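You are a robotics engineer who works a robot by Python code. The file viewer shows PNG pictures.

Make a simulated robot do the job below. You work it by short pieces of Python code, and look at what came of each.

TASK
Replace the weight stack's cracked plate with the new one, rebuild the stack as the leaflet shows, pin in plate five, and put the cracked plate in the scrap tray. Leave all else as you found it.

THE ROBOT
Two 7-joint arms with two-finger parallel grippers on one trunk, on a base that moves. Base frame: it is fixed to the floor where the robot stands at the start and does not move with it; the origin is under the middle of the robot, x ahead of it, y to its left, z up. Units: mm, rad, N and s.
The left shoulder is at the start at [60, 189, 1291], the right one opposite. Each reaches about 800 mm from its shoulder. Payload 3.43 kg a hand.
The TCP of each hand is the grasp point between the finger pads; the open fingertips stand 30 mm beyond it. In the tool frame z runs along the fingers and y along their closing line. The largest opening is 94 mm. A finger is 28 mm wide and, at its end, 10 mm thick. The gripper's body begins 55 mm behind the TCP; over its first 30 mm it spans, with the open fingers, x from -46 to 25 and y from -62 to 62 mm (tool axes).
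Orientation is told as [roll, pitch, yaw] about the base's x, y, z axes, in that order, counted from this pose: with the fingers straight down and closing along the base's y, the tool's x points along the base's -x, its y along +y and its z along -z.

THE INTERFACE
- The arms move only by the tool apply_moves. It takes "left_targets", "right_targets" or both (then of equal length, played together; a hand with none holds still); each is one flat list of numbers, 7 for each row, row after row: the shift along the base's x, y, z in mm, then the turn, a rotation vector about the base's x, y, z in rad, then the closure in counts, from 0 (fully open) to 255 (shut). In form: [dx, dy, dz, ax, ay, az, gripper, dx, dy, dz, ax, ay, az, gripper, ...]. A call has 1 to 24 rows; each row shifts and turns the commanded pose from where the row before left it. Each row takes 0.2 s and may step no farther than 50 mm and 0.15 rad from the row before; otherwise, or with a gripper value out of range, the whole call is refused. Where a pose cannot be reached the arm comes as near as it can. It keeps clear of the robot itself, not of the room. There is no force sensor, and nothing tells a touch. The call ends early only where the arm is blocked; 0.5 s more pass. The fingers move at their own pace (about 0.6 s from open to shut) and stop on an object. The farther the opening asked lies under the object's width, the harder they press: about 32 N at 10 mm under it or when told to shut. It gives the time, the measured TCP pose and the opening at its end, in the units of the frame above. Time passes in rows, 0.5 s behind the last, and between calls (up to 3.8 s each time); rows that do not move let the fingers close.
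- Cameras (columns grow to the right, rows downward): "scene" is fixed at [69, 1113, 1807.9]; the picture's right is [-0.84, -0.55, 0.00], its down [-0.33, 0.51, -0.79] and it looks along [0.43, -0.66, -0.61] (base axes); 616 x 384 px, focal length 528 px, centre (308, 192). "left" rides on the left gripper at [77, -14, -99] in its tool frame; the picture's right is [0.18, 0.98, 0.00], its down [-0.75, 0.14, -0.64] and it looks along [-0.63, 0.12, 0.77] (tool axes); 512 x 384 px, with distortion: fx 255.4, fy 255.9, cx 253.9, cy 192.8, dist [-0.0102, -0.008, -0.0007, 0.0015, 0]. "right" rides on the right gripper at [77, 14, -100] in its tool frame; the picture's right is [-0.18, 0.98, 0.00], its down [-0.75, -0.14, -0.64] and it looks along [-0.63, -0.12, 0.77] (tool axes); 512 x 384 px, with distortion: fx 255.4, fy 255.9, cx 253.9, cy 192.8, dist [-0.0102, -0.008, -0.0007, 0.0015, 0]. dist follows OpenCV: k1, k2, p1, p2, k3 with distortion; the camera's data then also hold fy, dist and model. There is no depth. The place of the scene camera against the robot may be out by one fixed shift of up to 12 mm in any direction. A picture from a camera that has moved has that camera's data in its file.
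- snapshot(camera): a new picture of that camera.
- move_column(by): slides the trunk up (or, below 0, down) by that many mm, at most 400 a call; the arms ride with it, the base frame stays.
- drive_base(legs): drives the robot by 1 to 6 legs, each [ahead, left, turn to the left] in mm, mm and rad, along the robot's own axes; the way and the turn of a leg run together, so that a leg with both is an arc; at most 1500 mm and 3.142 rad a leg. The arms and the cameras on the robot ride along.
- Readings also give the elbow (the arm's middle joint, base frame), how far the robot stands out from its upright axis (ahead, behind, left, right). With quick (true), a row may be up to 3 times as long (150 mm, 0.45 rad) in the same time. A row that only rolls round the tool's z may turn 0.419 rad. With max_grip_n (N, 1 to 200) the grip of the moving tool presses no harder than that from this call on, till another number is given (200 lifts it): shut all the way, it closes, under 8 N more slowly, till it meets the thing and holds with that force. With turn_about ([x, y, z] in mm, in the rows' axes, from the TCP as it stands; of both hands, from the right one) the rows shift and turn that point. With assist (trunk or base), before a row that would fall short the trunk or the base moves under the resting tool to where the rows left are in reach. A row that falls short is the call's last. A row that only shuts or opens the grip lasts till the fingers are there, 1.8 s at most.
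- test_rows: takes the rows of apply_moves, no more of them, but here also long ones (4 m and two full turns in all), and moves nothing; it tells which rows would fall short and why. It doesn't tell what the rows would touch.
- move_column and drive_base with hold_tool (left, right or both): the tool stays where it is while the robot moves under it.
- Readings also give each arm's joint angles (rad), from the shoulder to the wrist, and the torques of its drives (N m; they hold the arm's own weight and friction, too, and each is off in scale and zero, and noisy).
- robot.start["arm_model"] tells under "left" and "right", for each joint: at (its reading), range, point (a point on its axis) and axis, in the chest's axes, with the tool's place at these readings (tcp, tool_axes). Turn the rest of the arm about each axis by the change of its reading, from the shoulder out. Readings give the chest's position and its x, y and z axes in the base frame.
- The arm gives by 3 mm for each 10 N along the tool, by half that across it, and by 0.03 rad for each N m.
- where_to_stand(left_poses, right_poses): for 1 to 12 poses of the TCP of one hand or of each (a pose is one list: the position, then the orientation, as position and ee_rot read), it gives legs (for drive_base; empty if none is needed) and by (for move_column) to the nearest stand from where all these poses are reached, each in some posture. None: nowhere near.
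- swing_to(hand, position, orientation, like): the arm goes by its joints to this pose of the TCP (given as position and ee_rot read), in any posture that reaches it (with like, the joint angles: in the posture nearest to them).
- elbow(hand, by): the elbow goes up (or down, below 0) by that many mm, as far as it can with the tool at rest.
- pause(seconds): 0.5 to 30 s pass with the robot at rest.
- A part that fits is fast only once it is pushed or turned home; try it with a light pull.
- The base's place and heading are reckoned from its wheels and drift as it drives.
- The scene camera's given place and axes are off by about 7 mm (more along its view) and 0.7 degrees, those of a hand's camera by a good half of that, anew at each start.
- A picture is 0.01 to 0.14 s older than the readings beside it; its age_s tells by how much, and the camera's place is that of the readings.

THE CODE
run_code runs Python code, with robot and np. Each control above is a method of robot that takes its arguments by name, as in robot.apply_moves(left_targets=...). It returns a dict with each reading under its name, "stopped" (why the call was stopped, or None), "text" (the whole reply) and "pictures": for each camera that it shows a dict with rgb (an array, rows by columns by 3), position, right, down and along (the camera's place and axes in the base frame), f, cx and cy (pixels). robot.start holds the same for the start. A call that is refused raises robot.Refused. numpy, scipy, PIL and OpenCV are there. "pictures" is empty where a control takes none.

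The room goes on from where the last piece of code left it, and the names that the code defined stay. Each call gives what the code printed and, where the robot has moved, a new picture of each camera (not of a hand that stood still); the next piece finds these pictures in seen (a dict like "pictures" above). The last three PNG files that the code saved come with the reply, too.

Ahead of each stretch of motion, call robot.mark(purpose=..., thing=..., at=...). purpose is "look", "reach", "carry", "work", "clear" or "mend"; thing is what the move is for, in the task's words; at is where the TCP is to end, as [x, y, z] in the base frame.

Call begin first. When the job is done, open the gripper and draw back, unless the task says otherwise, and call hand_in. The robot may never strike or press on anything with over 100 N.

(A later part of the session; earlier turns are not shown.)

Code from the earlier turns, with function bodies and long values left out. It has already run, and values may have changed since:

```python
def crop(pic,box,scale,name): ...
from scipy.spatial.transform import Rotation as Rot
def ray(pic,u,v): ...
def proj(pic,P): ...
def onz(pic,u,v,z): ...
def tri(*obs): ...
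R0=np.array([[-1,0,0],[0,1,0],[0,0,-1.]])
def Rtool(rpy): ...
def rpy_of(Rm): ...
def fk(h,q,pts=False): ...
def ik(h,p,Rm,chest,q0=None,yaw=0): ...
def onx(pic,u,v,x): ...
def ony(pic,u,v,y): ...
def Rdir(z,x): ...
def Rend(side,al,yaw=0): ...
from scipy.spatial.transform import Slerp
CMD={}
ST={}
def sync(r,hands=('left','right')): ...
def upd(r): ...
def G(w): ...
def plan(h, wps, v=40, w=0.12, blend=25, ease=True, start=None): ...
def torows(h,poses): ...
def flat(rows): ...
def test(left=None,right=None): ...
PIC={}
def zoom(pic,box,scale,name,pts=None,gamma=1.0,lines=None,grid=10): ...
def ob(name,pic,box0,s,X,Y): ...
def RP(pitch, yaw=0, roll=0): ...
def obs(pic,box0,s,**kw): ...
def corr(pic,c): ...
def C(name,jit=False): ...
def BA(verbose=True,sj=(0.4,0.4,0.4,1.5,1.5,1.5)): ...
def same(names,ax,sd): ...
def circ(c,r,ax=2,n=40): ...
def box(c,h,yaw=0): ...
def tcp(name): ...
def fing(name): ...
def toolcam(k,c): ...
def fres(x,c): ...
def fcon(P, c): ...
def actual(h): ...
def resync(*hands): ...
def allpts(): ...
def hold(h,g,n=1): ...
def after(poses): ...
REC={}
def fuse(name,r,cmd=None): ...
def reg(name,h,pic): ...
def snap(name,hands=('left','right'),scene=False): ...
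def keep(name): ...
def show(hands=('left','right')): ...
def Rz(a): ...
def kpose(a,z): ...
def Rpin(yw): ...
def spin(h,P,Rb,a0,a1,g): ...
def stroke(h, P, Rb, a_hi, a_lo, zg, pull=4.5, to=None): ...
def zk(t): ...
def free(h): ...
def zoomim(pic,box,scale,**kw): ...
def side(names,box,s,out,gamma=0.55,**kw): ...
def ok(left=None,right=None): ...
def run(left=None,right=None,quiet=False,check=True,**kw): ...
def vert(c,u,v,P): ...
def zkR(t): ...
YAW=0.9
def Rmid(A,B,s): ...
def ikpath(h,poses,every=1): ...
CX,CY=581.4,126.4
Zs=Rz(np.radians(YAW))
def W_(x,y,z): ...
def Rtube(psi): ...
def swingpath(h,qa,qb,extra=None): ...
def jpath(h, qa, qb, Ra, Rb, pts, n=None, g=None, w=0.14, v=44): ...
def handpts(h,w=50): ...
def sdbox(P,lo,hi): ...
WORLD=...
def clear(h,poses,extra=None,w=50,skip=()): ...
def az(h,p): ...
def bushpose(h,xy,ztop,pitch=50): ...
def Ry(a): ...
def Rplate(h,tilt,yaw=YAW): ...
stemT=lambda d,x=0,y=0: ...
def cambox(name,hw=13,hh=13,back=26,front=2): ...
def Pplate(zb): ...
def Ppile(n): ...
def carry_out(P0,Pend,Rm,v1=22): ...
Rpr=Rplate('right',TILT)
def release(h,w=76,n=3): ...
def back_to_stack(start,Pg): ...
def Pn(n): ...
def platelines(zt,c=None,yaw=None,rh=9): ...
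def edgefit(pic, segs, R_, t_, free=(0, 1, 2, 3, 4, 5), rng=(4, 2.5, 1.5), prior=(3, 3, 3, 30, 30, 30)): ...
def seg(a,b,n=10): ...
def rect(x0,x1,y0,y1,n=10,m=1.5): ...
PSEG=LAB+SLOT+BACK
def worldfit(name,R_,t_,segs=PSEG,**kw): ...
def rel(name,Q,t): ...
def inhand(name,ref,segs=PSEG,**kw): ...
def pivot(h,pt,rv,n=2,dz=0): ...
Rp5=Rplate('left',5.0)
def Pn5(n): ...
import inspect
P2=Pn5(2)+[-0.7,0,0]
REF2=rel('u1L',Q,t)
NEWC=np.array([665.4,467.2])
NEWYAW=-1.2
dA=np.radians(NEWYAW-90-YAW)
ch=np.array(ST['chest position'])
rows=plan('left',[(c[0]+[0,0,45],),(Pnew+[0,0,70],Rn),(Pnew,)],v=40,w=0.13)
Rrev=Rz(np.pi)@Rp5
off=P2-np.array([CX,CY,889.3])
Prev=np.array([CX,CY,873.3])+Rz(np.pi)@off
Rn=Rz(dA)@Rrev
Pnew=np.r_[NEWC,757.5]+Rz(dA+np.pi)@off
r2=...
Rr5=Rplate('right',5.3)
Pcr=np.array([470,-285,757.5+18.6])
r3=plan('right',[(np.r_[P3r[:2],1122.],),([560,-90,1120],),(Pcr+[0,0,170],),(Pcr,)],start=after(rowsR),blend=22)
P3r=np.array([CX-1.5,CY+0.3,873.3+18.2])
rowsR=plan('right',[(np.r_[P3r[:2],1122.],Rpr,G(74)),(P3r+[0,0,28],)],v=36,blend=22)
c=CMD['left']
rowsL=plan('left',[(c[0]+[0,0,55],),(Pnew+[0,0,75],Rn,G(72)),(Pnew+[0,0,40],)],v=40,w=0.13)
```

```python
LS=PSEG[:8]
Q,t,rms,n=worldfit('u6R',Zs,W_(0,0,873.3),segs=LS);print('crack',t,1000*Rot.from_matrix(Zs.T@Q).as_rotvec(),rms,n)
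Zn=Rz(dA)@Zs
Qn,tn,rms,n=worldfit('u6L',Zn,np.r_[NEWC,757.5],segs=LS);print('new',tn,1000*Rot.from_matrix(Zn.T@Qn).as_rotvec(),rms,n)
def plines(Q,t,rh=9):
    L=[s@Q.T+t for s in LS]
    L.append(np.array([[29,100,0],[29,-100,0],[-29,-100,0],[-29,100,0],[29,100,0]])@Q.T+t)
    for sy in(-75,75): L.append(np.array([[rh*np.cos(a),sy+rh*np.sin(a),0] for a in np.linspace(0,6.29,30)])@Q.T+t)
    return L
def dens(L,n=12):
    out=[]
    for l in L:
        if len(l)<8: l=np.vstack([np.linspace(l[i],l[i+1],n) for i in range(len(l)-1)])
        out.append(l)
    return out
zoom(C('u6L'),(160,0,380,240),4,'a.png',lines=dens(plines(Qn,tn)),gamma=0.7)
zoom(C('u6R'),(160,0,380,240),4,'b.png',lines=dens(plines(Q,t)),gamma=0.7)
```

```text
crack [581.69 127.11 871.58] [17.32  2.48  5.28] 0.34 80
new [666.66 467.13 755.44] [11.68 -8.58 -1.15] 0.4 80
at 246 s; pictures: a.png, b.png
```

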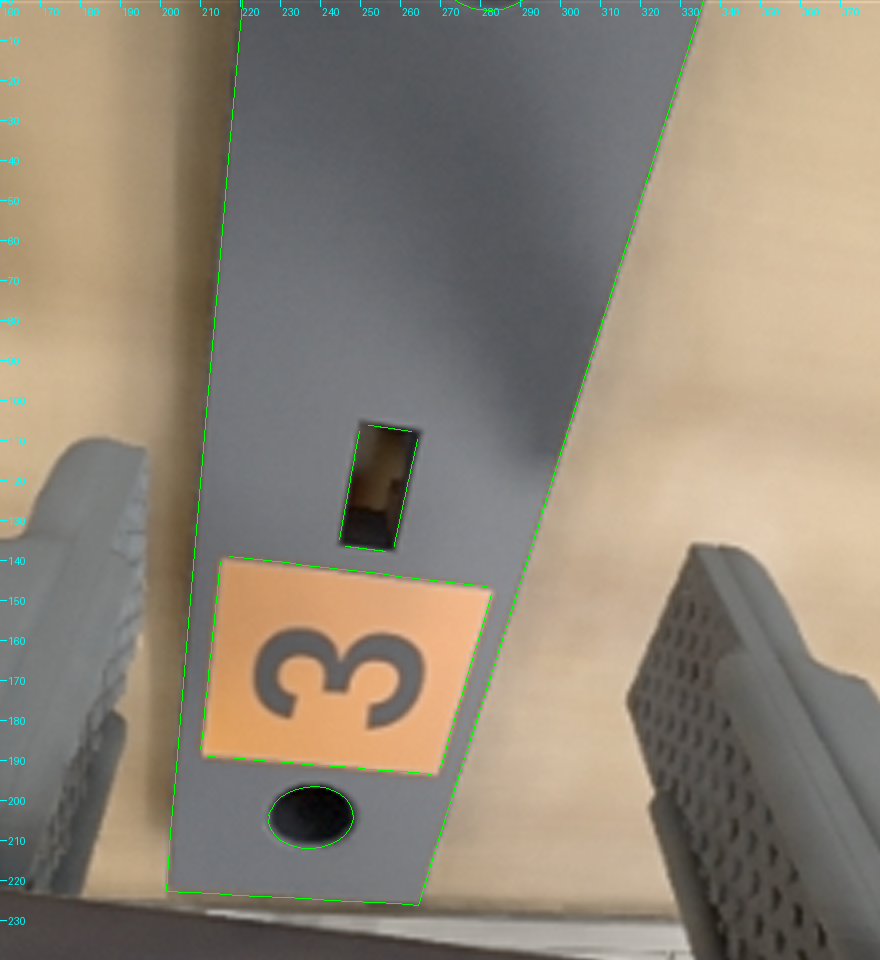

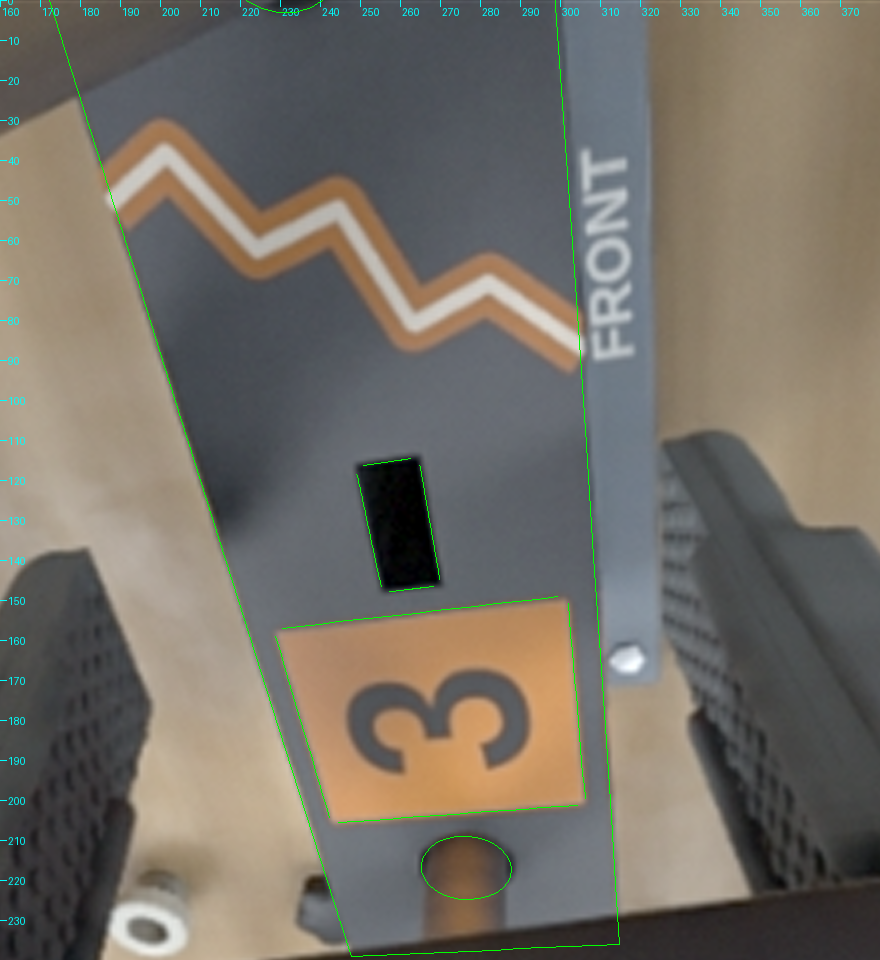

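```python
def seg(a,b,n=16): return np.linspace(a,b,n)
cir=lambda sy,r=9:np.array([[r*np.cos(a),sy+r*np.sin(a),0] for a in np.linspace(0,6.283,17)])
NSEG=LS+[seg([29,-60,0],[29,90,0],30),seg([-29,-60,0],[-29,90,0],30),cir(75)]
Qn,tn,rms,n=worldfit('u6L',Qn,tn,segs=NSEG,rng=(2.5,1.5));print('new',tn,1000*Rot.from_matrix(Zn.T@Qn).as_rotvec(),rms,n)
CSEG=LS+[seg([29,-20,0],[29,90,0],30),seg([-29,-60,0],[-29,90,0],30)]
Q,t,rms,n=worldfit('u6R',Q,t,segs=CSEG,rng=(2.5,1.5));print('crack',t,1000*Rot.from_matrix(Zs.T@Q).as_rotvec(),rms,n)
for nm,Q_,t_ in(('u6L',Qn,tn),('u6R',Q,t)):
    p,Rm=tcp(nm);print(nm,'tcp rel plate',(Q_.T@(p-t_)).round(2),'tips',(Q_.T@(p+30*Rm[:,2]-t_)).round(2))
```

```text
new [666.92 467.16 755.4 ] [ 1.64 -4.53  1.23] 0.4 154
crack [581.31 126.29 873.19] [ 4.97 11.07  2.54] 0.34 132
u6L tcp rel plate [ 1.39 -1.99 60.99] tips [-1.3  -2.03 31.11]
u6R tcp rel plate [-2.75 -0.36 46.12] tips [ 0.83 -0.48 16.34]
at 246 s; pictures: none, as the robot has not moved
```

```python
Pn_g=CMD['left'][0]+Zn@np.array([0.7,2.4,-41.6]);P3g=CMD['right'][0]+[-0.3,0.3,-27.5]
rl=plan('left',[(Pn_g+[0,0,12],None,G(69))],v=18,ease=False);rl+=plan('left',[(Pn_g,)],v=7,ease=False,start=after(rl))
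rr=plan('right',[(P3g+[0,0,8],None,G(70))],v=12,ease=False);rr+=plan('right',[(P3g,)],v=5,ease=False,start=after(rr))
rl+=[(Pn_g,Rn,255)]*3;rr+=[(P3g,Rpr,255)]*3
print(len(rl),len(rr))
run(left=rl,right=rr);snap('u7')
Qn2,tn2,rms,n=worldfit('u7L',Qn,tn,segs=LS+[seg([29,-45,0],[29,-20,0],10),seg([-29,-45,0],[-29,-20,0],10),cir(75)],rng=(3,2,1.5));print('new',tn2,1000*Rot.from_matrix(Zn.T@Qn2).as_rotvec(),rms,n)
p,Rm=tcp('u7L');print('tips',(Qn2.T@(p+30*Rm[:,2]-tn2)).round(2))
zoom(C('u7L'),(160,0,380,240),4,'a.png',lines=dens(plines(Qn2,tn2)),gamma=0.7)
```

```text
7 7
left cmd [668.4 465.3 774.5] err [-1.5  0.3  1.7] mrad [-5. -2.  2.] w 58.6
   q [0.339, 1.663, 0.316, 0.51, -0.133, 0.623, -0.251] tau [0.19, -17.59, -8.98, -4.11, -0.47, 0.48, 0.19]
right cmd [579.6 127.  892. ] err [ 0.8 -0.5 -0.1] mrad [-2.  5. -2.] w 58.9
   q [-0.555, 0.867, 0.82, 1.073, -0.182, 0.298, -0.857] tau [0.8, -18.07, -10.84, -5.05, 0.01, -1.15, -0.16]
stopped None t 248.5 chest [153.6, 100.8, 1286.8]
new [666.14 467.75 756.33] [  5.99 -13.1   -1.38] 0.47 100
tips [ -0.48   0.82 -10.06]
at 249 s; pictures: scene, right, left, a.png
```

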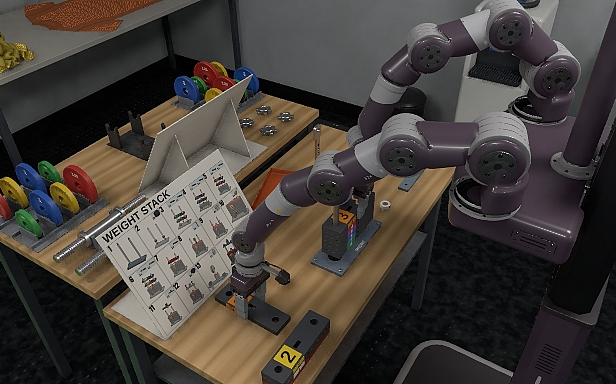

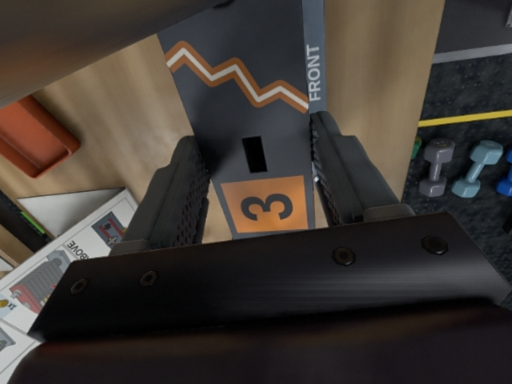

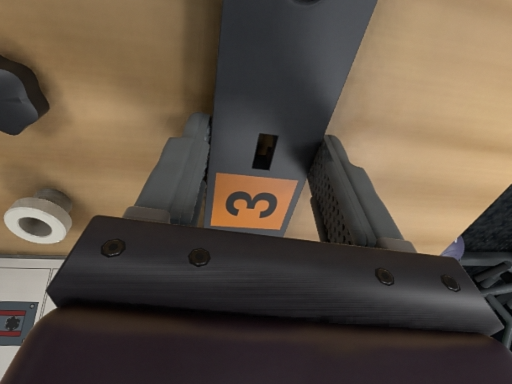

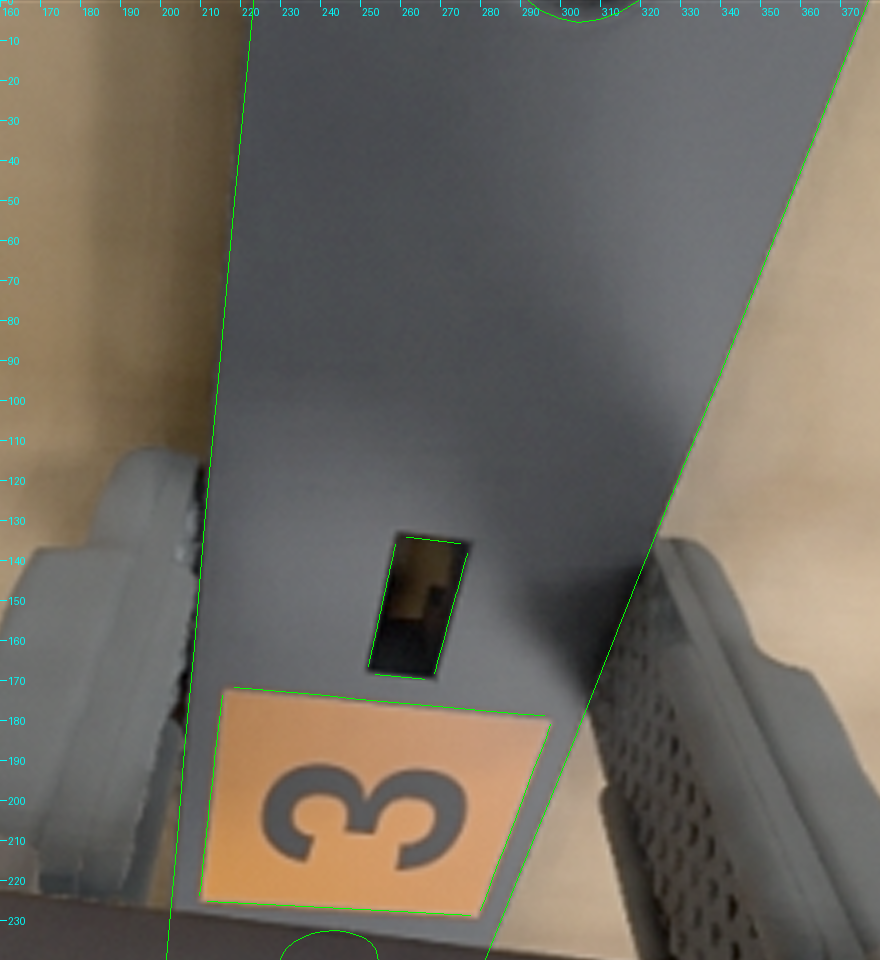

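```python
NS2=LS+[seg([29,-60,0],[29,-22,0],12),seg([-29,-60,0],[-29,-22,0],12)]
Qn2,tn2,rms,n=worldfit('u7L',Qn2,tn2,segs=NS2,rng=(2,1.5));REFN=rel('u7L',Qn2,tn2);print(tn2,1000*Rot.from_matrix(Zn.T@Qn2).as_rotvec(),rms)
CS2=LS+[seg([-29,-45,0],[-29,-22,0],12)]
Qc,tc,rms,n=worldfit('u7R',Zs,W_(0,0,873.3),segs=CS2);REFC=rel('u7R',Qc,tc);print(tc,1000*Rot.from_matrix(Zs.T@Qc).as_rotvec(),rms)
robot.mark(purpose='carry',thing='cracked plate',at=[470,-285,776])
rl=plan('left',[(Pn_g+[0,0,55],)],v=22);rr=plan('right',[(P3g+[0,0,55],)],v=22)
run(left=rl,right=rr);snap('u8',scene=True)
HN=inhand('u8L',REFN,segs=NS2);HC=inhand('u8R',REFC,segs=CS2)
```

```text
[666.08 467.74 756.42] [  6.08 -14.5   -1.33] 0.46
[582.97 126.17 873.17] [10.03 49.36 -5.33] 0.53
left cmd [668.4 465.3 829.5] err [-0.7  1.1  1.5] mrad [-6.  2.  3.] w 58.6
   q [0.339, 1.37, 0.469, 0.707, -0.143, 0.569, -0.236] tau [0.09, -24.62, -13.22, -5.79, -0.23, -0.01, 0.01]
right cmd [579.6 127.  947. ] err [ 0.4  1.1 -0.2] mrad [-1.  5. -2.] w 58.9
   q [-0.559, 0.682, 0.826, 1.206, -0.155, 0.344, -0.883] tau [0.36, -23.3, -14.42, -8.08, -0.13, -1.15, 0.04]
stopped None t 249.9 chest [158.0, 101.5, 1285.7]
u8L shift in plate axes [ 0.22 -0.21  0.42] turn mrad [-4.  2.  4.] | world [666.6 468.2 811.7] [  -12.    -9. -1603.] rms 0.44 102
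u8R shift in plate axes [ 0.21  0.97 -1.27] turn mrad [  8. -29.   3.] | world [582.7 128.8 926.7] [18. 20. -2.] rms 0.51 85
at 250 s; pictures: scene, right, left
```

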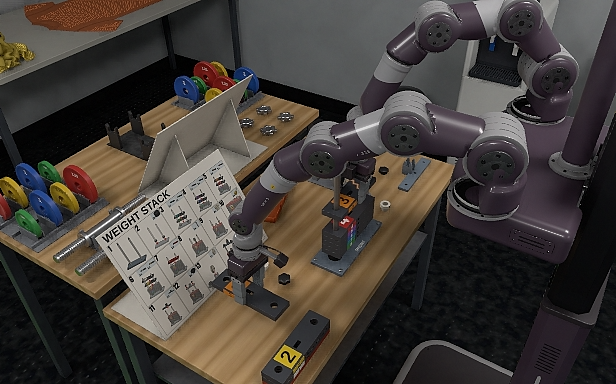

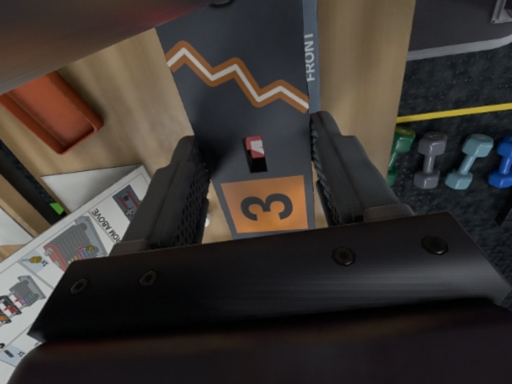

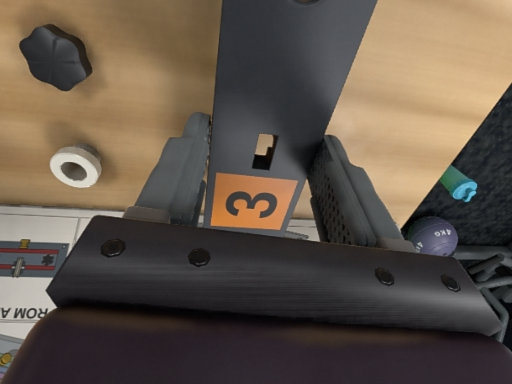

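```python
tpl=(HN[1]+REFN[1])/2   # plate top centre in tool axes
Pabove=np.array([CX,CY,0])-Rrev@tpl;Pabove[2]=1116;print(Pabove,(Rrev@tpl).round(2),1000*Rot.from_matrix(Zs.T@Rrev@HN[0]).as_rotvec())
Pcr=np.array([470,-285,775.5])
ra=plan('right',[(np.r_[P3g[:2],1122.],)],v=22)
rb=plan('right',[([560,-90,1120],),(Pcr+[0,0,170],),(Pcr+[0,0,20],)],v=40,blend=60,start=after(ra))
la=plan('left',[(Pn_g+[0,0,110],),([620,390,1128],Rz(dA*0.5)@Rrev),(np.r_[Pabove[:2]+[6,60],1128],Rz(dA*0.03)@Rrev),(Pabove,Rrev)],v=27,w=0.085,blend=40)
print(len(ra),len(rb),len(la))
plpts=np.array([[x,y,z] for x in(-29,29) for y in np.linspace(-100,100,11) for z in(0,-16)])
clear('left',la,extra=plpts@HN[0].T+tpl,w=58);clear('right',rb,extra=plpts@HC[0].T+HC[1],w=58)
R_=ra+rb
print([int(np.linalg.norm(la[min(i,len(la)-1)][0]-R_[min(i,len(R_)-1)][0])) for i in range(max(len(la),len(R_)))])
print(ok(la,R_))
zoom({**PIC['u8S']},(340,120,480,240),7,'a.png',lines=dens([np.array([[441,-385,741.5],[499,-385,741.5],[499,-185,741.5],[441,-185,741.5],[441,-385,741.5]])]))
```

```text
[ 583.49  127.46 1116.  ] [ -2.09  -1.06 -19.53] [ 0.18 -7.69  1.01]
10 18 24
clearance {'rodL': (24.7, 23), 'rodR': (24.5, 24)}
clearance {'rodR': (18.7, 5), 'rodL': (28.2, 1), 'table': (15.6, 18), 'bar': (32.5, 18)}
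[367, 365, 359, 349, 340, 330, 320, 310, 300, 289, 296, 320, 341, 357, 372, 385, 395, 404, 413, 424, 435, 444, 449, 464, 485, 504, 525, 534]
True
at 250 s; pictures: scene, a.png
```

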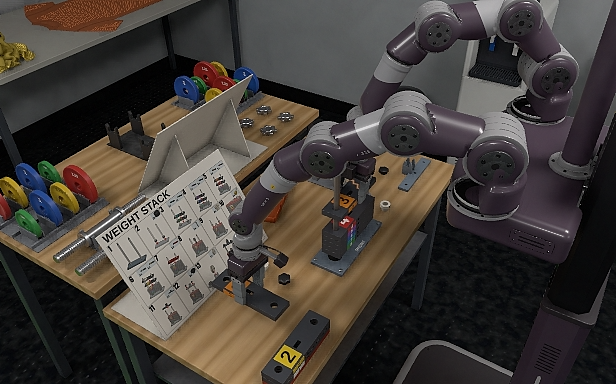

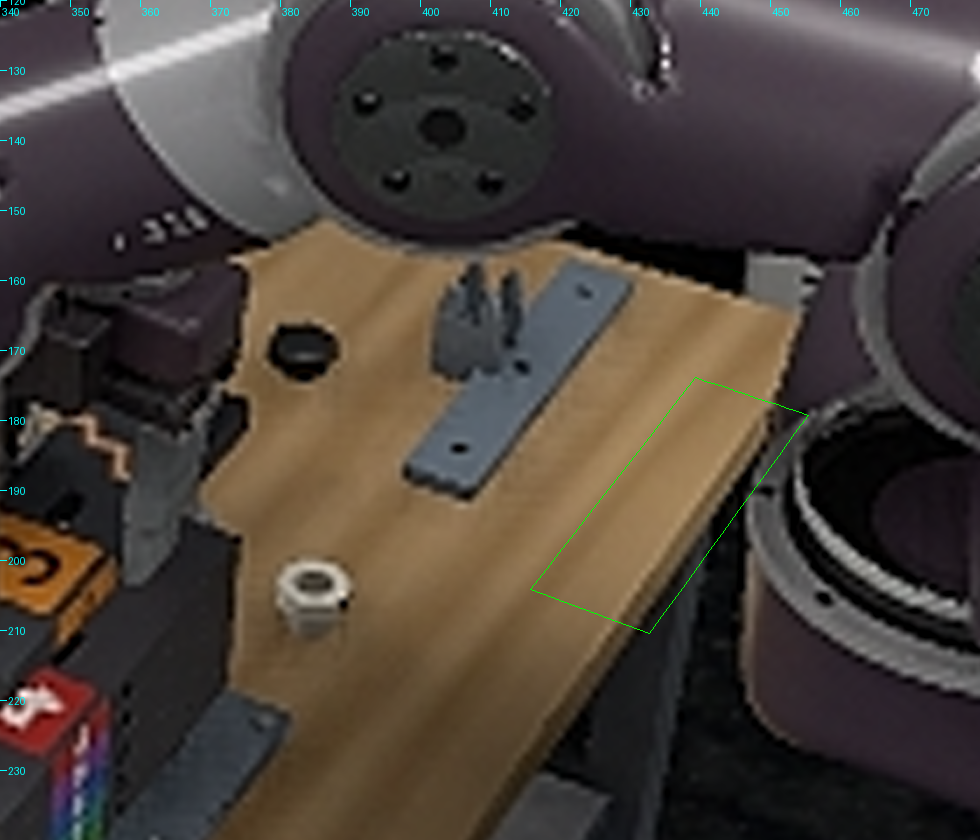

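```python
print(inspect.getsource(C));print(WORLD['table'],WORLD['bar'])
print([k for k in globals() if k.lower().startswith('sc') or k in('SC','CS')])
try:
    cs=C('u8S')
except Exception as e: print(e);cs=None
foot=lambda x0,x1,y0,y1,z:np.array([[x0,y0,z],[x1,y0,z],[x1,y1,z],[x0,y1,z],[x0,y0,z]])
if cs is not None:
    zoom(cs,(340,120,480,240),7,'a.png',lines=dens([foot(441,499,-385,-185,741.5),foot(538,573,-385,-185,749)]))
zoom(C('barTR'),(0,0,512,384),2,'b.png',lines=dens([foot(441,499,-385,-185,741.5),foot(538,573,-385,-185,749)]),grid=50)
```

```text
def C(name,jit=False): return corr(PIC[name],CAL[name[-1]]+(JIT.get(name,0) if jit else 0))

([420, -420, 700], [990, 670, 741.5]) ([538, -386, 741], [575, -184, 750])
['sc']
at 250 s; pictures: a.png, b.png
```

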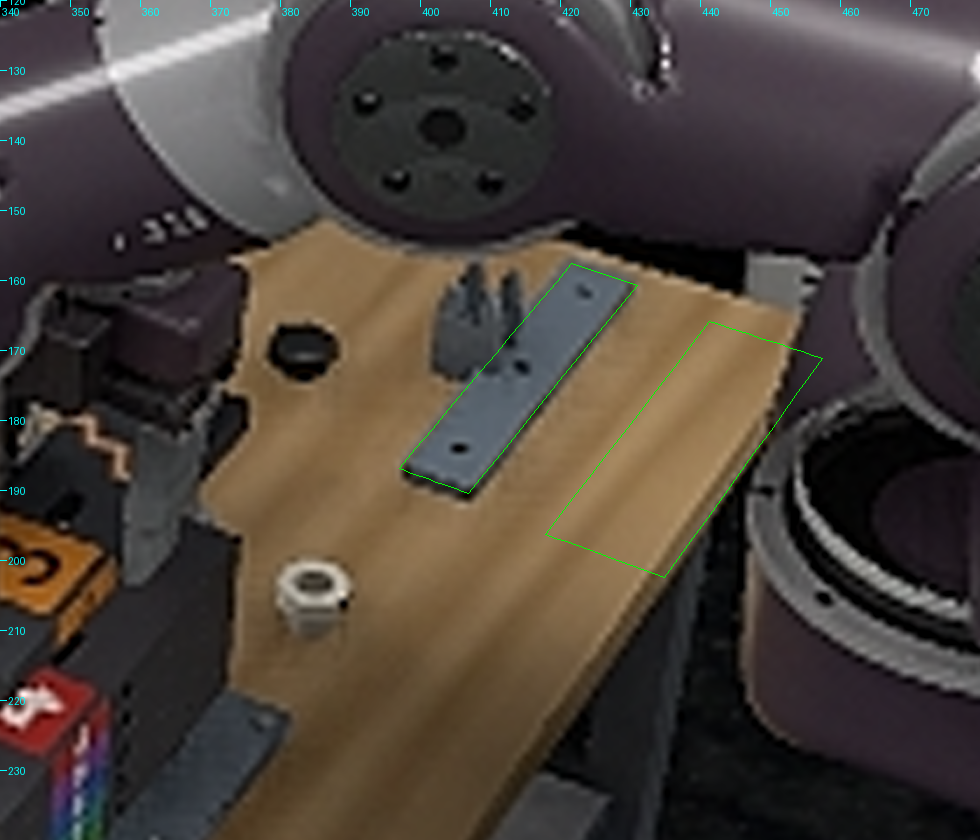

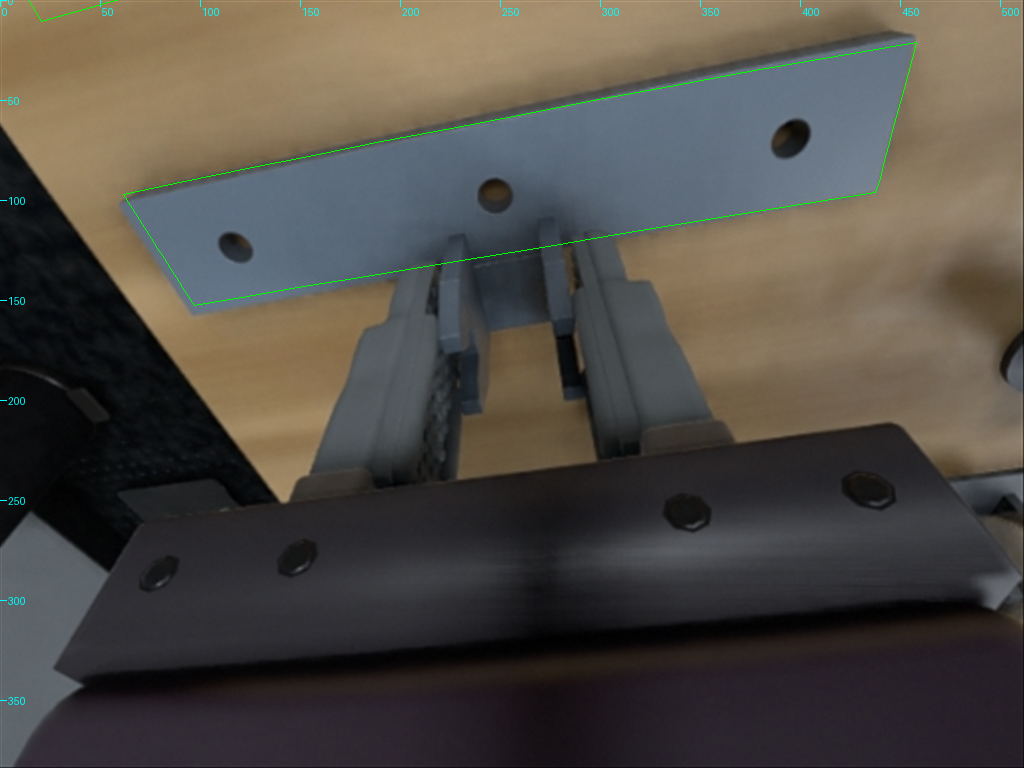

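```python
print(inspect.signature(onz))
for nm,px in(('u8R',[(413,3),(400,95),(388,170)]),('u3L',[(172,3),(173,70),(173,125)]),('u8S',[(434.5,200.5),(448,181),(420,221)])):
    print(nm,[onz(C(nm),p,741.5).round(1) for p in px])
```

```text
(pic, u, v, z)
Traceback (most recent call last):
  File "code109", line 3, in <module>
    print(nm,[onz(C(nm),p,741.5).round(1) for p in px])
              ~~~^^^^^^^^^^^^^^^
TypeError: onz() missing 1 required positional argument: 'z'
at 250 s; pictures: none, as the robot has not moved
```

```python
for nm,px in(('u8R',[(413,3),(400,95),(388,170)]),('u3L',[(172,3),(173,70),(173,125)]),('u8S',[(434.5,200.5),(448,181),(420,221)])):
    print(nm,[onz(C(nm),*p,741.5).round(1) for p in px])
```

```text
u8R [array([445.7,  97.7, 741.5]), array([442.7, 183.7, 741.5]), array([440.1, 287.9, 741.5])]
u3L [array([434. , 571.6, 741.5]), array([434.9, 535.4, 741.5]), array([435. , 496.1, 741.5])]
u8S [array([ 446. , -193.4,  741.5]), array([ 447.9, -314.6,  741.5]), array([445. , -77. , 741.5])]
at 250 s; pictures: none, as the robot has not moved
```

```python
WORLD['table']=([440,-420,700],[990,670,741.5])
Pcr=np.array([485.5,-270,775.5])
rb=plan('right',[([560,-90,1120],),(Pcr+[0,0,170],),(Pcr+[0,0,20],)],v=40,blend=60,start=after(ra))
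clear('right',rb+[(Pcr,Rpr,0)],extra=plpts@HC[0].T+HC[1],w=70)
robot.mark(purpose='carry',thing='cracked plate',at=Pcr.tolist())
run(left=la,right=ra+rb);snap('u9',scene=True)
HN=inhand('u9L',REFN,segs=NS2);HC=inhand('u9R',REFC,segs=CS2)
```

```text
clearance {'rodR': (17.9, 5), 'rodL': (28.1, 1), 'table': (-4.4, 18), 'bar': (4.4, 18), 'fork': (22.0, 17)}
left cmd [ 583.5  127.5 1116. ] err [-0.1  1.3  2. ] mrad [ 4. -1. -2.] w 58.6
   q [-0.389, 0.356, 0.576, 1.44, 0.042, 0.848, 1.944] tau [-0.19, -18.96, -14.29, -7.0, 0.04, 0.37, 0.02]
right cmd [ 485.5 -270.   795.5] err [ 1.  -0.4  1.9] mrad [3. 2. 0.] w 58.3
   q [0.623, 0.815, 1.429, 0.688, 0.476, 0.14, -2.679] tau [0.6, -17.6, -9.19, -4.5, 0.07, -0.25, -0.07]
stopped None t 257.6 chest [156.2, 97.3, 1278.2]
u9L shift in plate axes [-0.02  0.25 -0.31] turn mrad [ 2.  9. -0.] | world [ 581.2  128.1 1097.9] [10. -2. -5.] rms 0.46 100
u9R shift in plate axes [ 0.07  0.48 -1.51] turn mrad [ 20. -12.   2.] | world [ 489.1 -270.1  777.2] [34. 34. -2.] rms 0.49 85
at 258 s; pictures: scene, right, left
```

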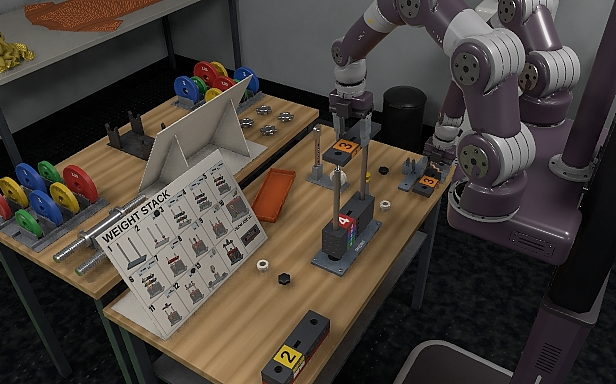

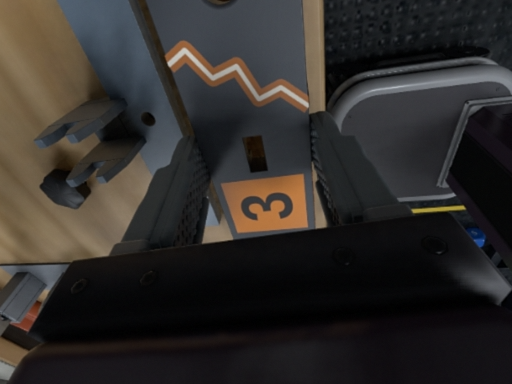

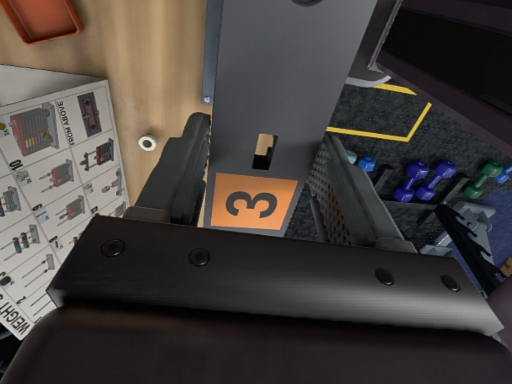

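```python
Pabove2=Pabove+[0,-0.6,0]
rl=plan('left',[(np.r_[Pabove2[:2],1104.],)],v=8,ease=False);rl+=plan('left',[(np.r_[Pabove2[:2],1090.],)],v=4,ease=False,start=after(rl))
rr=plan('right',[(Pcr+[0,0,5],)],v=7,ease=False);rr+=plan('right',[(Pcr+[0,0,-1.0],)],v=2.1,ease=False,start=after(rr))
robot.mark(purpose='carry',thing='new plate',at=np.r_[Pabove2[:2],892.8].tolist())
run(left=rl,right=rr);snap('v0')
HN=inhand('v0L',REFN,segs=NS2);HC=inhand('v0R',REFC,segs=CS2)
```

```text
left cmd [ 583.5  126.9 1090. ] err [-2.6  2.1  1.1] mrad [ 3. -2. -2.] w 58.6
   q [-0.391, 0.414, 0.588, 1.447, 0.045, 0.77, 1.941] tau [-0.03, -18.92, -14.34, -6.75, 0.04, 0.4, 0.03]
right cmd [ 485.5 -270.   774.5] err [ 0.6 -0.5  2.6] mrad [ 0.  4. -0.] w 58.3
   q [0.621, 0.929, 1.422, 0.571, 0.407, 0.15, -2.608] tau [-0.19, -16.36, -7.02, -3.58, 0.18, -0.09, -0.08]
stopped None t 259.1 chest [154.2, 97.3, 1280.1]
v0L shift in plate axes [-0.02  0.24 -0.32] turn mrad [ 3.  8. -0.] | world [ 578.7  128.3 1071.1] [10. -3. -5.] rms 0.52 101
v0R shift in plate axes [ 0.03  0.34 -1.34] turn mrad [17. -9.  1.] | world [ 488.7 -270.4  757. ] [29. 40. -3.] rms 0.47 83
at 259 s; pictures: scene, right, left
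```

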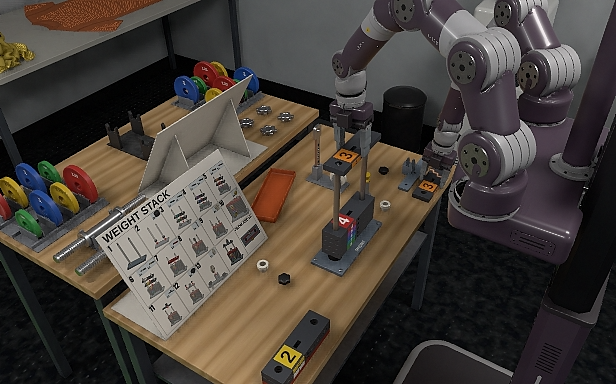

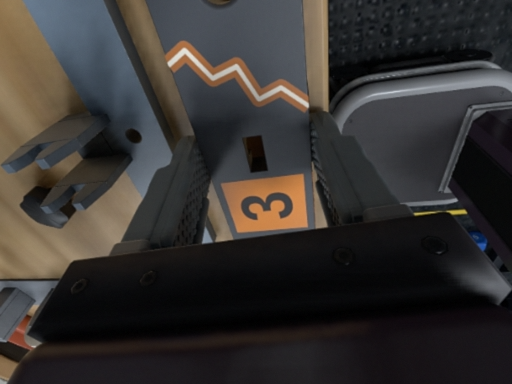

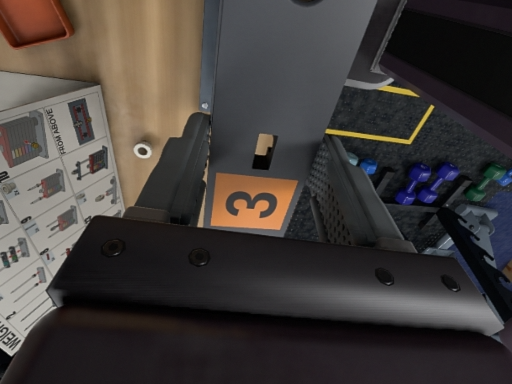

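```python
REC['crackTab']=[CMD['right'][0]+[0,0,1.5],Rpr,255]
Pabove3=Pabove2+[0.8,-0.9,0]
rl=plan('left',[(np.r_[Pabove3[:2],1087.],),(np.r_[Pabove3[:2],1074.],)],v=3,ease=False,blend=0)
c=CMD['right'];rr=[(c[0]+[0,0,1],c[1],255)]+[(c[0]+[0,0,1.5],c[1],G(68))]*3
rr+=plan('right',[(c[0]+[0,0,30],)],v=15,ease=False,start=after(rr))
run(left=rl,right=rr);snap('v1')
HN=inhand('v1L',REFN,segs=NS2)
```

```text
left cmd [ 584.3  126.  1074. ] err [-1.8  2.1 -0.7] mrad [ 2. -2.  1.] w 58.6
   q [-0.393, 0.45, 0.6, 1.431, 0.047, 0.737, 1.943] tau [-0.58, -19.56, -13.46, -5.32, -0.02, 0.58, -0.05]
right cmd [ 485.5 -270.   804.5] err [0.7 1.  0.7] mrad [ 3.  3. -1.] w 67.5
   q [0.621, 0.784, 1.482, 0.646, 0.401, 0.161, -2.601] tau [0.46, -12.76, -6.84, -2.37, 0.0, -0.05, 0.03]
stopped None t 260.7 chest [155.4, 97.0, 1279.8]
v1L shift in plate axes [ 0.02  0.18 -0.2 ] turn mrad [2. 7. 0.] | world [ 580.3  127.3 1053.3] [ 7. -4. -2.] rms 0.45 100
at 261 s; pictures: scene, right, left
```

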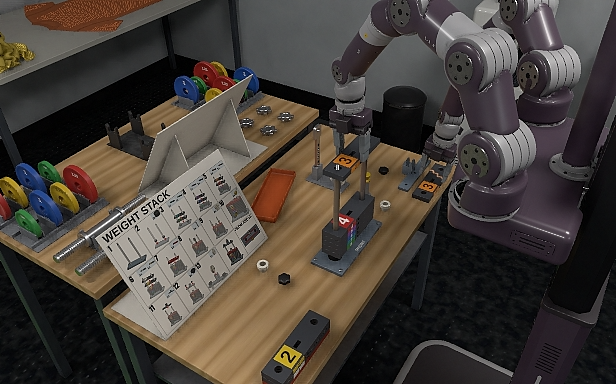

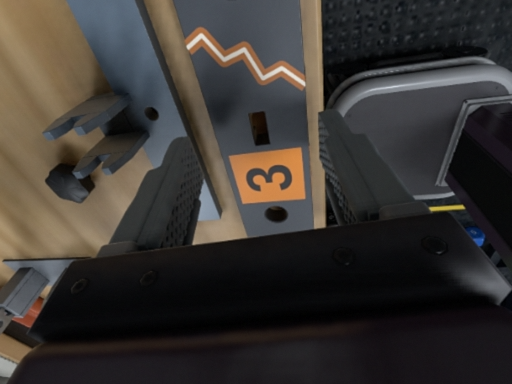

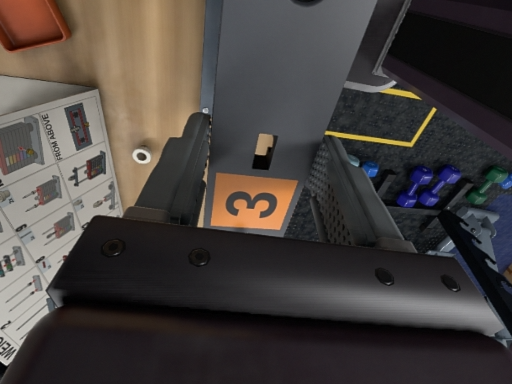

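```python
Pseat=np.r_[Pabove3[:2],892.3]
rl=plan('left',[(Pseat+[0,0,12],)],v=17);rl+=plan('left',[(Pseat,)],v=4,ease=False,start=after(rl))
Ps,Rsm_=REC['stemSock'][0],REC['stemSock'][1]
Pw=Ps-60*Rsm_[:,2]
rr=plan('right',[([510,-250,930],),([690,-150,1010],),(Pw,Rsm_,G(64))],v=34,w=0.12,blend=60)
rr=[(p,R,g) for p,R,g in rr]
# turn the hand evenly along the way
sl=Slerp([0,1],Rot.from_matrix([CMD['right'][1],Rsm_]));n=len(rr)
print(n,len(rl))
rr=plan('right',[([510,-250,930],sl(0.15).as_matrix()),([690,-150,1010],sl(0.7).as_matrix()),(Pw,Rsm_,G(64))],v=32,w=0.12,blend=60)
ikpath('right',rr,3);clear('right',rr,w=66);print(len(rr),WORLD['sock'],WORLD['pulley'])
run(left=rl,right=rr);snap('v2')
HN=inhand('v2L',REFN,segs=NS2)
```

```text
25 15
1 [ 488. -268.  819.] [ 0.61  0.71  1.5   0.69  0.41  0.17 -2.58] 0.0 cam [ 461. -355.  925.]
4 [ 509. -252.  905.] [ 0.55  0.35  1.47  1.01  0.43  0.22 -2.36] 0.0 cam [ 466. -338. 1007.]
7 [ 565. -220.  954.] [ 0.42  0.3   1.3   1.14  0.47  0.27 -1.96] 0.0 cam [ 493. -296. 1047.]
10 [ 636. -180.  986.] [ 0.26  0.42  1.06  1.18  0.45  0.29 -1.44] 0.0 cam [ 538. -235. 1069.]
13 [ 709. -140. 1005.] [ 0.13  0.6   0.81  1.13  0.3   0.3  -0.82] 0.0 cam [ 594. -166. 1079.]
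16 [ 785. -100.  996.] [ 0.02  0.89  0.59  0.91  0.05  0.38 -0.13] 0.0 cam [ 664.  -92. 1065.]
clearance {'fork': (27.5, 1)}
17 ([813, -112, 741], [838, -77, 797]) ([712, -116, 741], [773, -75, 807])
left cmd [584.3 126.  892.3] err [-0.9  1.2  1.2] mrad [ 2. -4. -1.] w 58.6
   q [-0.394, 0.949, 0.661, 1.155, 0.072, 0.45, 1.913] tau [-0.22, -20.9, -11.31, -4.04, 0.16, 0.36, -0.17]
right cmd [795.7 -94.8 994.4] err [2.3 0.7 1.4] mrad [ 1. -1. -2.] w 64.3
   q [0.01, 0.96, 0.531, 0.876, 0.021, 0.387, -0.04] tau [0.33, -19.16, -11.07, -6.16, 0.06, -0.58, 0.02]
stopped None t 264.5 chest [155.3, 97.6, 1287.0]
v2L shift in plate axes [ 0.35 -0.39  0.81] turn mrad [-9.  3.  6.] | world [581.6 125.8 874.5] [ -4. -11.   2.] rms 0.55 102
at 264 s; pictures: scene, right, left
```

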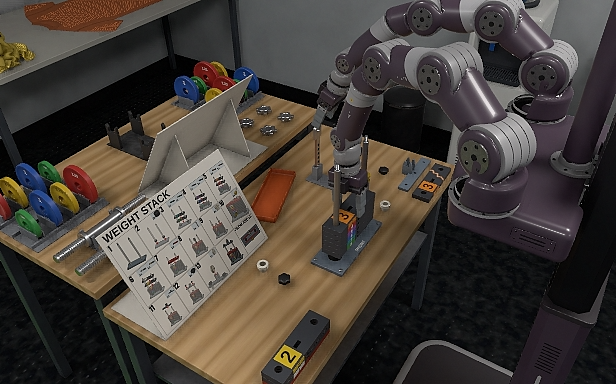

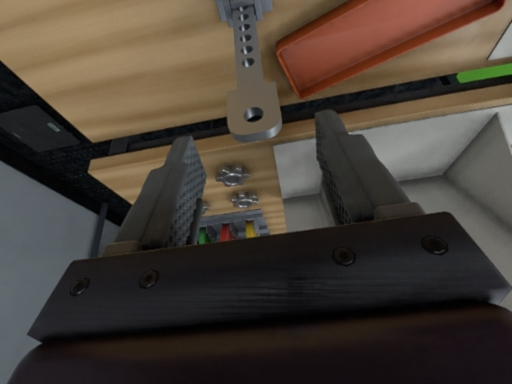

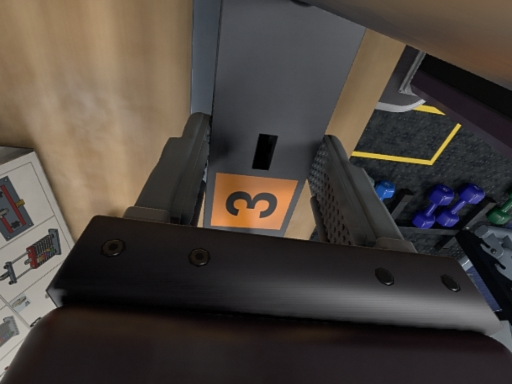

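```python
c=CMD['left']
r0=[(c[0]+[0,0,-1.5],c[1],255)]+[(c[0]+[0,0,-1.5],c[1],G(72))]*3
robot.mark(purpose='clear',thing='new plate',at=np.r_[c[0][:2],1110].tolist())
run(left=r0);snap('v3',hands=('left',))
Q,t,rms,n=worldfit('v3L',Zs,W_(0,0,873.3),segs=LS+[seg([29,-60,0],[29,70,0],25),seg([-29,-60,0],[-29,-22,0],12)]);print(t,1000*Rot.from_matrix(Zs.T@Q).as_rotvec(),rms,n)
Pg2=np.array([490.96,519.87,787.9])+off+[1.0,-0.4,0]
def turnz(a): return Rz(a)@Ry(0)@Rz(-np.pi/2)@R0
up=plan('left',[(np.r_[c[0][:2],1000.],)],v=28,ease=False)
w=plan('left',[(np.r_[c[0][:2],1118.],),([560,300,1115],Rz(np.radians(105))@Rp5),([505,480,980],Rz(np.radians(25))@Rp5),(Pg2+[0,0,95],Rp5),(Pg2+[0,0,30],)],v=40,w=0.135,blend=40,start=after(up))
print(len(w));ikpath('left',up+w,2);clear('left',up+w,w=72);print(ok(up+w))
```

```text
left cmd [584.3 126.  890.8] err [ 0.3  1.  -0.9] mrad [ 2. -2. -1.] w 71.8
   q [-0.394, 0.969, 0.656, 1.141, 0.07, 0.454, 1.915] tau [-0.21, -15.93, -8.66, -2.79, -0.04, 0.17, -0.01]
stopped None t 266.2 chest [155.1, 98.4, 1288.1]
[582.44 125.35 875.38] [ -7.87 -29.43   3.37] 0.59 108
29
1 [584. 126. 918.] [-0.39  0.89  0.66  1.2   0.08  0.48  1.91] 0.0 cam [ 609.   39. 1025.]
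3 [584. 126. 973.] [-0.39  0.73  0.65  1.3   0.07  0.54  1.92] 0.0 cam [ 609.   39. 1079.]
5 [ 584.  126. 1020.] [-0.39  0.61  0.63  1.37  0.06  0.62  1.93] 0.0 cam [ 609.   39. 1127.]
7 [ 584.  127. 1097.] [-0.39  0.44  0.57  1.44  0.05  0.77  1.94] 0.0 cam [ 609.   40. 1204.]
9 [ 580.  154. 1118.] [-0.34  0.36  0.57  1.5   0.02  0.8   1.71] 0.0 cam [ 587.   63. 1224.]
11 [ 575.  189. 1117.] [-0.27  0.31  0.59  1.56 -0.02  0.76  1.4 ] 0.0 cam [ 558.  101. 1224.]
13 [ 570.  225. 1116.] [-0.2   0.27  0.61  1.62 -0.07  0.72  1.09] 0.0 cam [ 530.  144. 1223.]
15 [ 565.  261. 1116.] [-0.11  0.23  0.63  1.67 -0.11  0.67  0.77] 0.0 cam [ 505.  194. 1222.]
17 [ 560.  297. 1113.] [-0.02  0.2   0.64  1.72 -0.14  0.62  0.44] 0.0 cam [ 484.  248. 1220.]
19 [ 550.  332. 1091.] [ 0.08  0.21  0.68  1.75 -0.18  0.5   0.11] 0.0 cam [ 464.  305. 1198.]
21 [ 540.  367. 1065.] [ 0.19  0.25  0.71  1.78 -0.22  0.37 -0.23] 0.0 cam [ 449.  364. 1172.]
23 [ 529.  401. 1039.] [ 0.31  0.33  0.71  1.79 -0.24  0.26 -0.59] 0.0 cam [ 441.  423. 1146.]
25 [ 518.  436. 1013.] [ 0.44  0.44  0.66  1.8  -0.2   0.16 -1.02] 0.0 cam [ 440.  480. 1120.]
27 [508. 470. 986.] [ 0.56  0.55  0.65  1.75  0.03  0.1  -1.64] 0.0 cam [ 444.  534. 1093.]
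29 [499. 498. 944.] [ 0.66  0.58  0.88  1.48  0.26  0.13 -2.23] 0.0 cam [ 454.  576. 1051.]
31 [491. 518. 891.] [ 0.73  0.7   1.02  1.2   0.35  0.16 -2.63] 0.0 cam [466. 604. 997.]
33 [491. 519. 836.] [ 0.73  0.9   1.04  1.01  0.41  0.14 -2.69] 0.0 cam [466. 606. 943.]
clearance {'plates': (5.3, 1), 'rodR': (2.6, 1), 'rodL': (15.1, 14)}
True
at 266 s; pictures: scene, left
```

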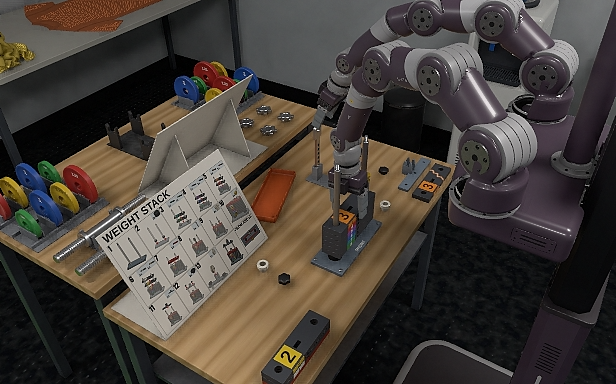

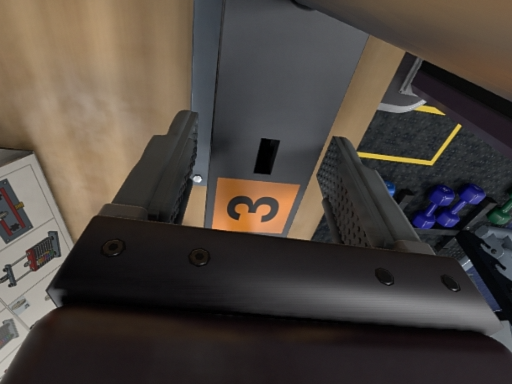

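```python
def Rty(tilt,yaw): return Ry(-np.radians(tilt))@Rz(np.radians(yaw))@R0
w=plan('left',[(np.r_[c[0][:2],1122.],),([565,320,1118],Rty(4,5)),([520,485,980],Rty(7,-68)),(Pg2+[0,0,95],Rp5),(Pg2+[0,0,30],)],v=40,w=0.14,blend=30,start=after(up))
ikpath('left',(up+w),4);clear('left',up+w,w=72)
robot.mark(purpose='reach',thing='plate 2',at=Pg2.tolist())
run(left=up+w);snap('v4',hands=('left',),scene=True)
Q,t,rms,n=worldfit('v4L',Zs,np.array([490.96,519.87,787.9]));print(t,1000*Rot.from_matrix(Zs.T@Q).as_rotvec(),rms,n)
p,Rm=tcp('v4L');print('tips',(Zs.T@(p+30*Rm[:,2]-t)).round(2))
```

```text
1 [584. 126. 918.] [-0.39  0.89  0.66  1.2   0.08  0.48  1.91] 0.0 cam [ 609.   39. 1025.]
5 [ 584.  126. 1019.] [-0.39  0.61  0.63  1.37  0.06  0.62  1.93] 0.0 cam [ 609.   39. 1126.]
9 [ 582.  150. 1122.] [-0.35  0.35  0.56  1.5   0.02  0.79  1.74] 0.0 cam [ 589.   60. 1229.]
13 [ 575.  220. 1120.] [-0.2   0.24  0.62  1.64 -0.04  0.66  1.09] 0.0 cam [ 530.  142. 1227.]
17 [ 568.  291. 1119.] [ 0.    0.16  0.66  1.73 -0.03  0.54  0.34] 0.0 cam [ 484.  248. 1222.]
21 [ 554.  361. 1084.] [ 0.22  0.19  0.74  1.75  0.03  0.39 -0.48] 0.0 cam [ 457.  366. 1184.]
25 [ 535.  432. 1025.] [ 0.45  0.3   0.87  1.62  0.16  0.25 -1.37] 0.0 cam [ 451.  482. 1125.]
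29 [509. 497. 952.] [ 0.66  0.45  1.08  1.3   0.3   0.23 -2.26] 0.0 cam [ 462.  578. 1055.]
33 [491. 519. 836.] [ 0.73  0.86  1.13  0.92  0.33  0.18 -2.61] 0.0 cam [466. 606. 943.]
clearance {'plates': (5.3, 1), 'rodR': (2.6, 1), 'rodL': (21.4, 15)}
left cmd [490.8 518.8 836.5] err [-1.1  2.7 -2.1] mrad [-2.  5.  1.] w 71.8
   q [0.731, 0.864, 1.112, 0.934, 0.335, 0.176, -2.616] tau [0.45, -13.5, -6.66, -1.86, -0.05, 0.04, -0.02]
stopped None t 274.5 chest [153.6, 99.4, 1287.6]
[492.08 520.13 787.18] [-13.42   5.28  -0.54] 0.21 99
tips [ 0.1   1.36 17.32]
at 274 s; pictures: scene, left
```

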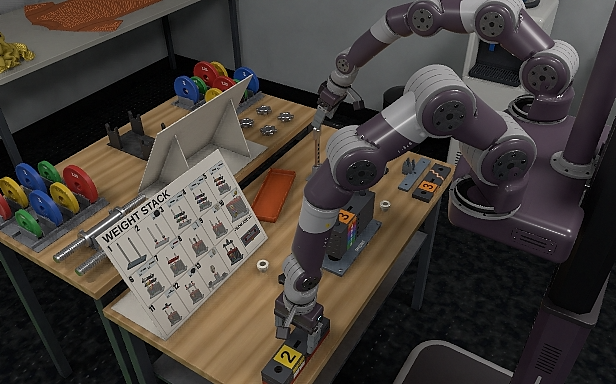

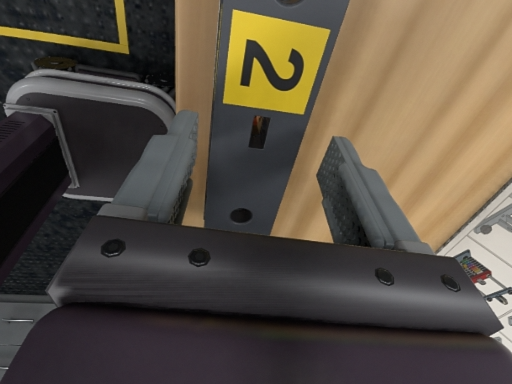

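```python
def regrip(Pg):
    r=plan('left',[(Pg+[0,0,10],None,G(69))],v=12,ease=False);r+=plan('left',[(Pg,)],v=5,ease=False,start=after(r))
    return r+[(Pg,CMD['left'][1],255)]*3
def to_rods(P0,Pt,Rm):
    return plan('left',[(P0+[0,0,170],),([565,335,1126],),(np.r_[Pt[:2]+[0,30],1126],),(np.r_[Pt[:2],1114.],)],v=38,blend=50,start=[P0,Rm,255])
Pg=CMD['left'][0]+[0.4,-1.8,-28.5]
run(left=regrip(Pg));snap('v5',hands=('left',));H=inhand('v5L',REF2)
```

```text
left cmd [491.2 517.  808. ] err [-1.2  2.4 -1.6] mrad [-4.  7.  2.] w 58.8
   q [0.724, 0.984, 1.087, 0.85, 0.342, 0.168, -2.613] tau [-0.25, -16.12, -7.24, -3.14, 0.17, -0.19, -0.13]
stopped None t 276.5 chest [153.9, 99.8, 1287.5]
v5L shift in plate axes [0.01 0.3  0.28] turn mrad [ 2. -1.  6.] | world [491.9 520.3 788.1] [-10.   7.   0.] rms 0.28 100
at 277 s; pictures: scene, left
```

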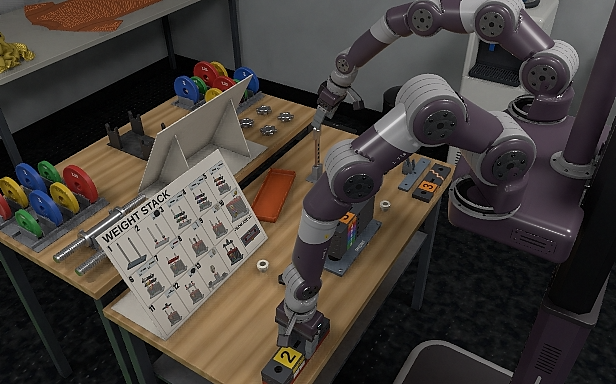

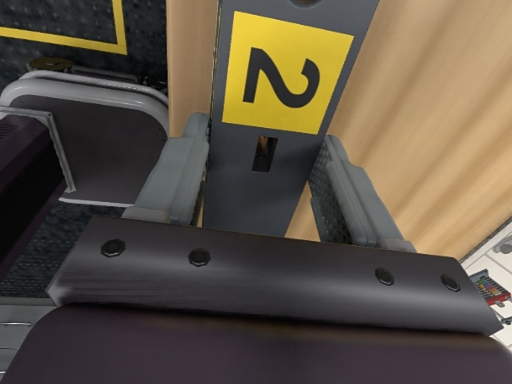

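```python
Pt=P2+[0,-0.5,0]
robot.mark(purpose='carry',thing='plate 2',at=Pt.tolist())
r=plan('left',[(Pg+[0,0,12],)],v=8,ease=False)
r+=plan('left',[(Pg+[0,0,170],),([565,335,1126],),(np.r_[Pt[:2]+[0,30],1126],),(np.r_[Pt[:2],1114.],)],v=38,blend=50,start=after(r))
clear('left',r[3:],extra=plpts@H[0].T+H[1],w=58)
run(left=r);snap('v6',hands=('left',));H=inhand('v6L',REF2)
```

```text
clearance {'rodL': (23.6, 17), 'rodR': (24.0, 17)}
left cmd [ 580.2  125.3 1114. ] err [-0.1  1.3 -2.5] mrad [-2.  3.  2.] w 58.1
   q [-0.436, 0.182, 0.822, 1.428, -0.063, 0.634, -1.07] tau [0.24, -16.95, -15.16, -7.4, -0.13, -0.17, -0.03]
stopped None t 281.1 chest [155.3, 99.4, 1287.2]
v6L shift in plate axes [-0.3   0.32 -1.36] turn mrad [  3. -57.   4.] | world [ 581.9  127.4 1091.6] [ -6. -53.  -1.] rms 0.29 98
at 281 s; pictures: scene, left
```

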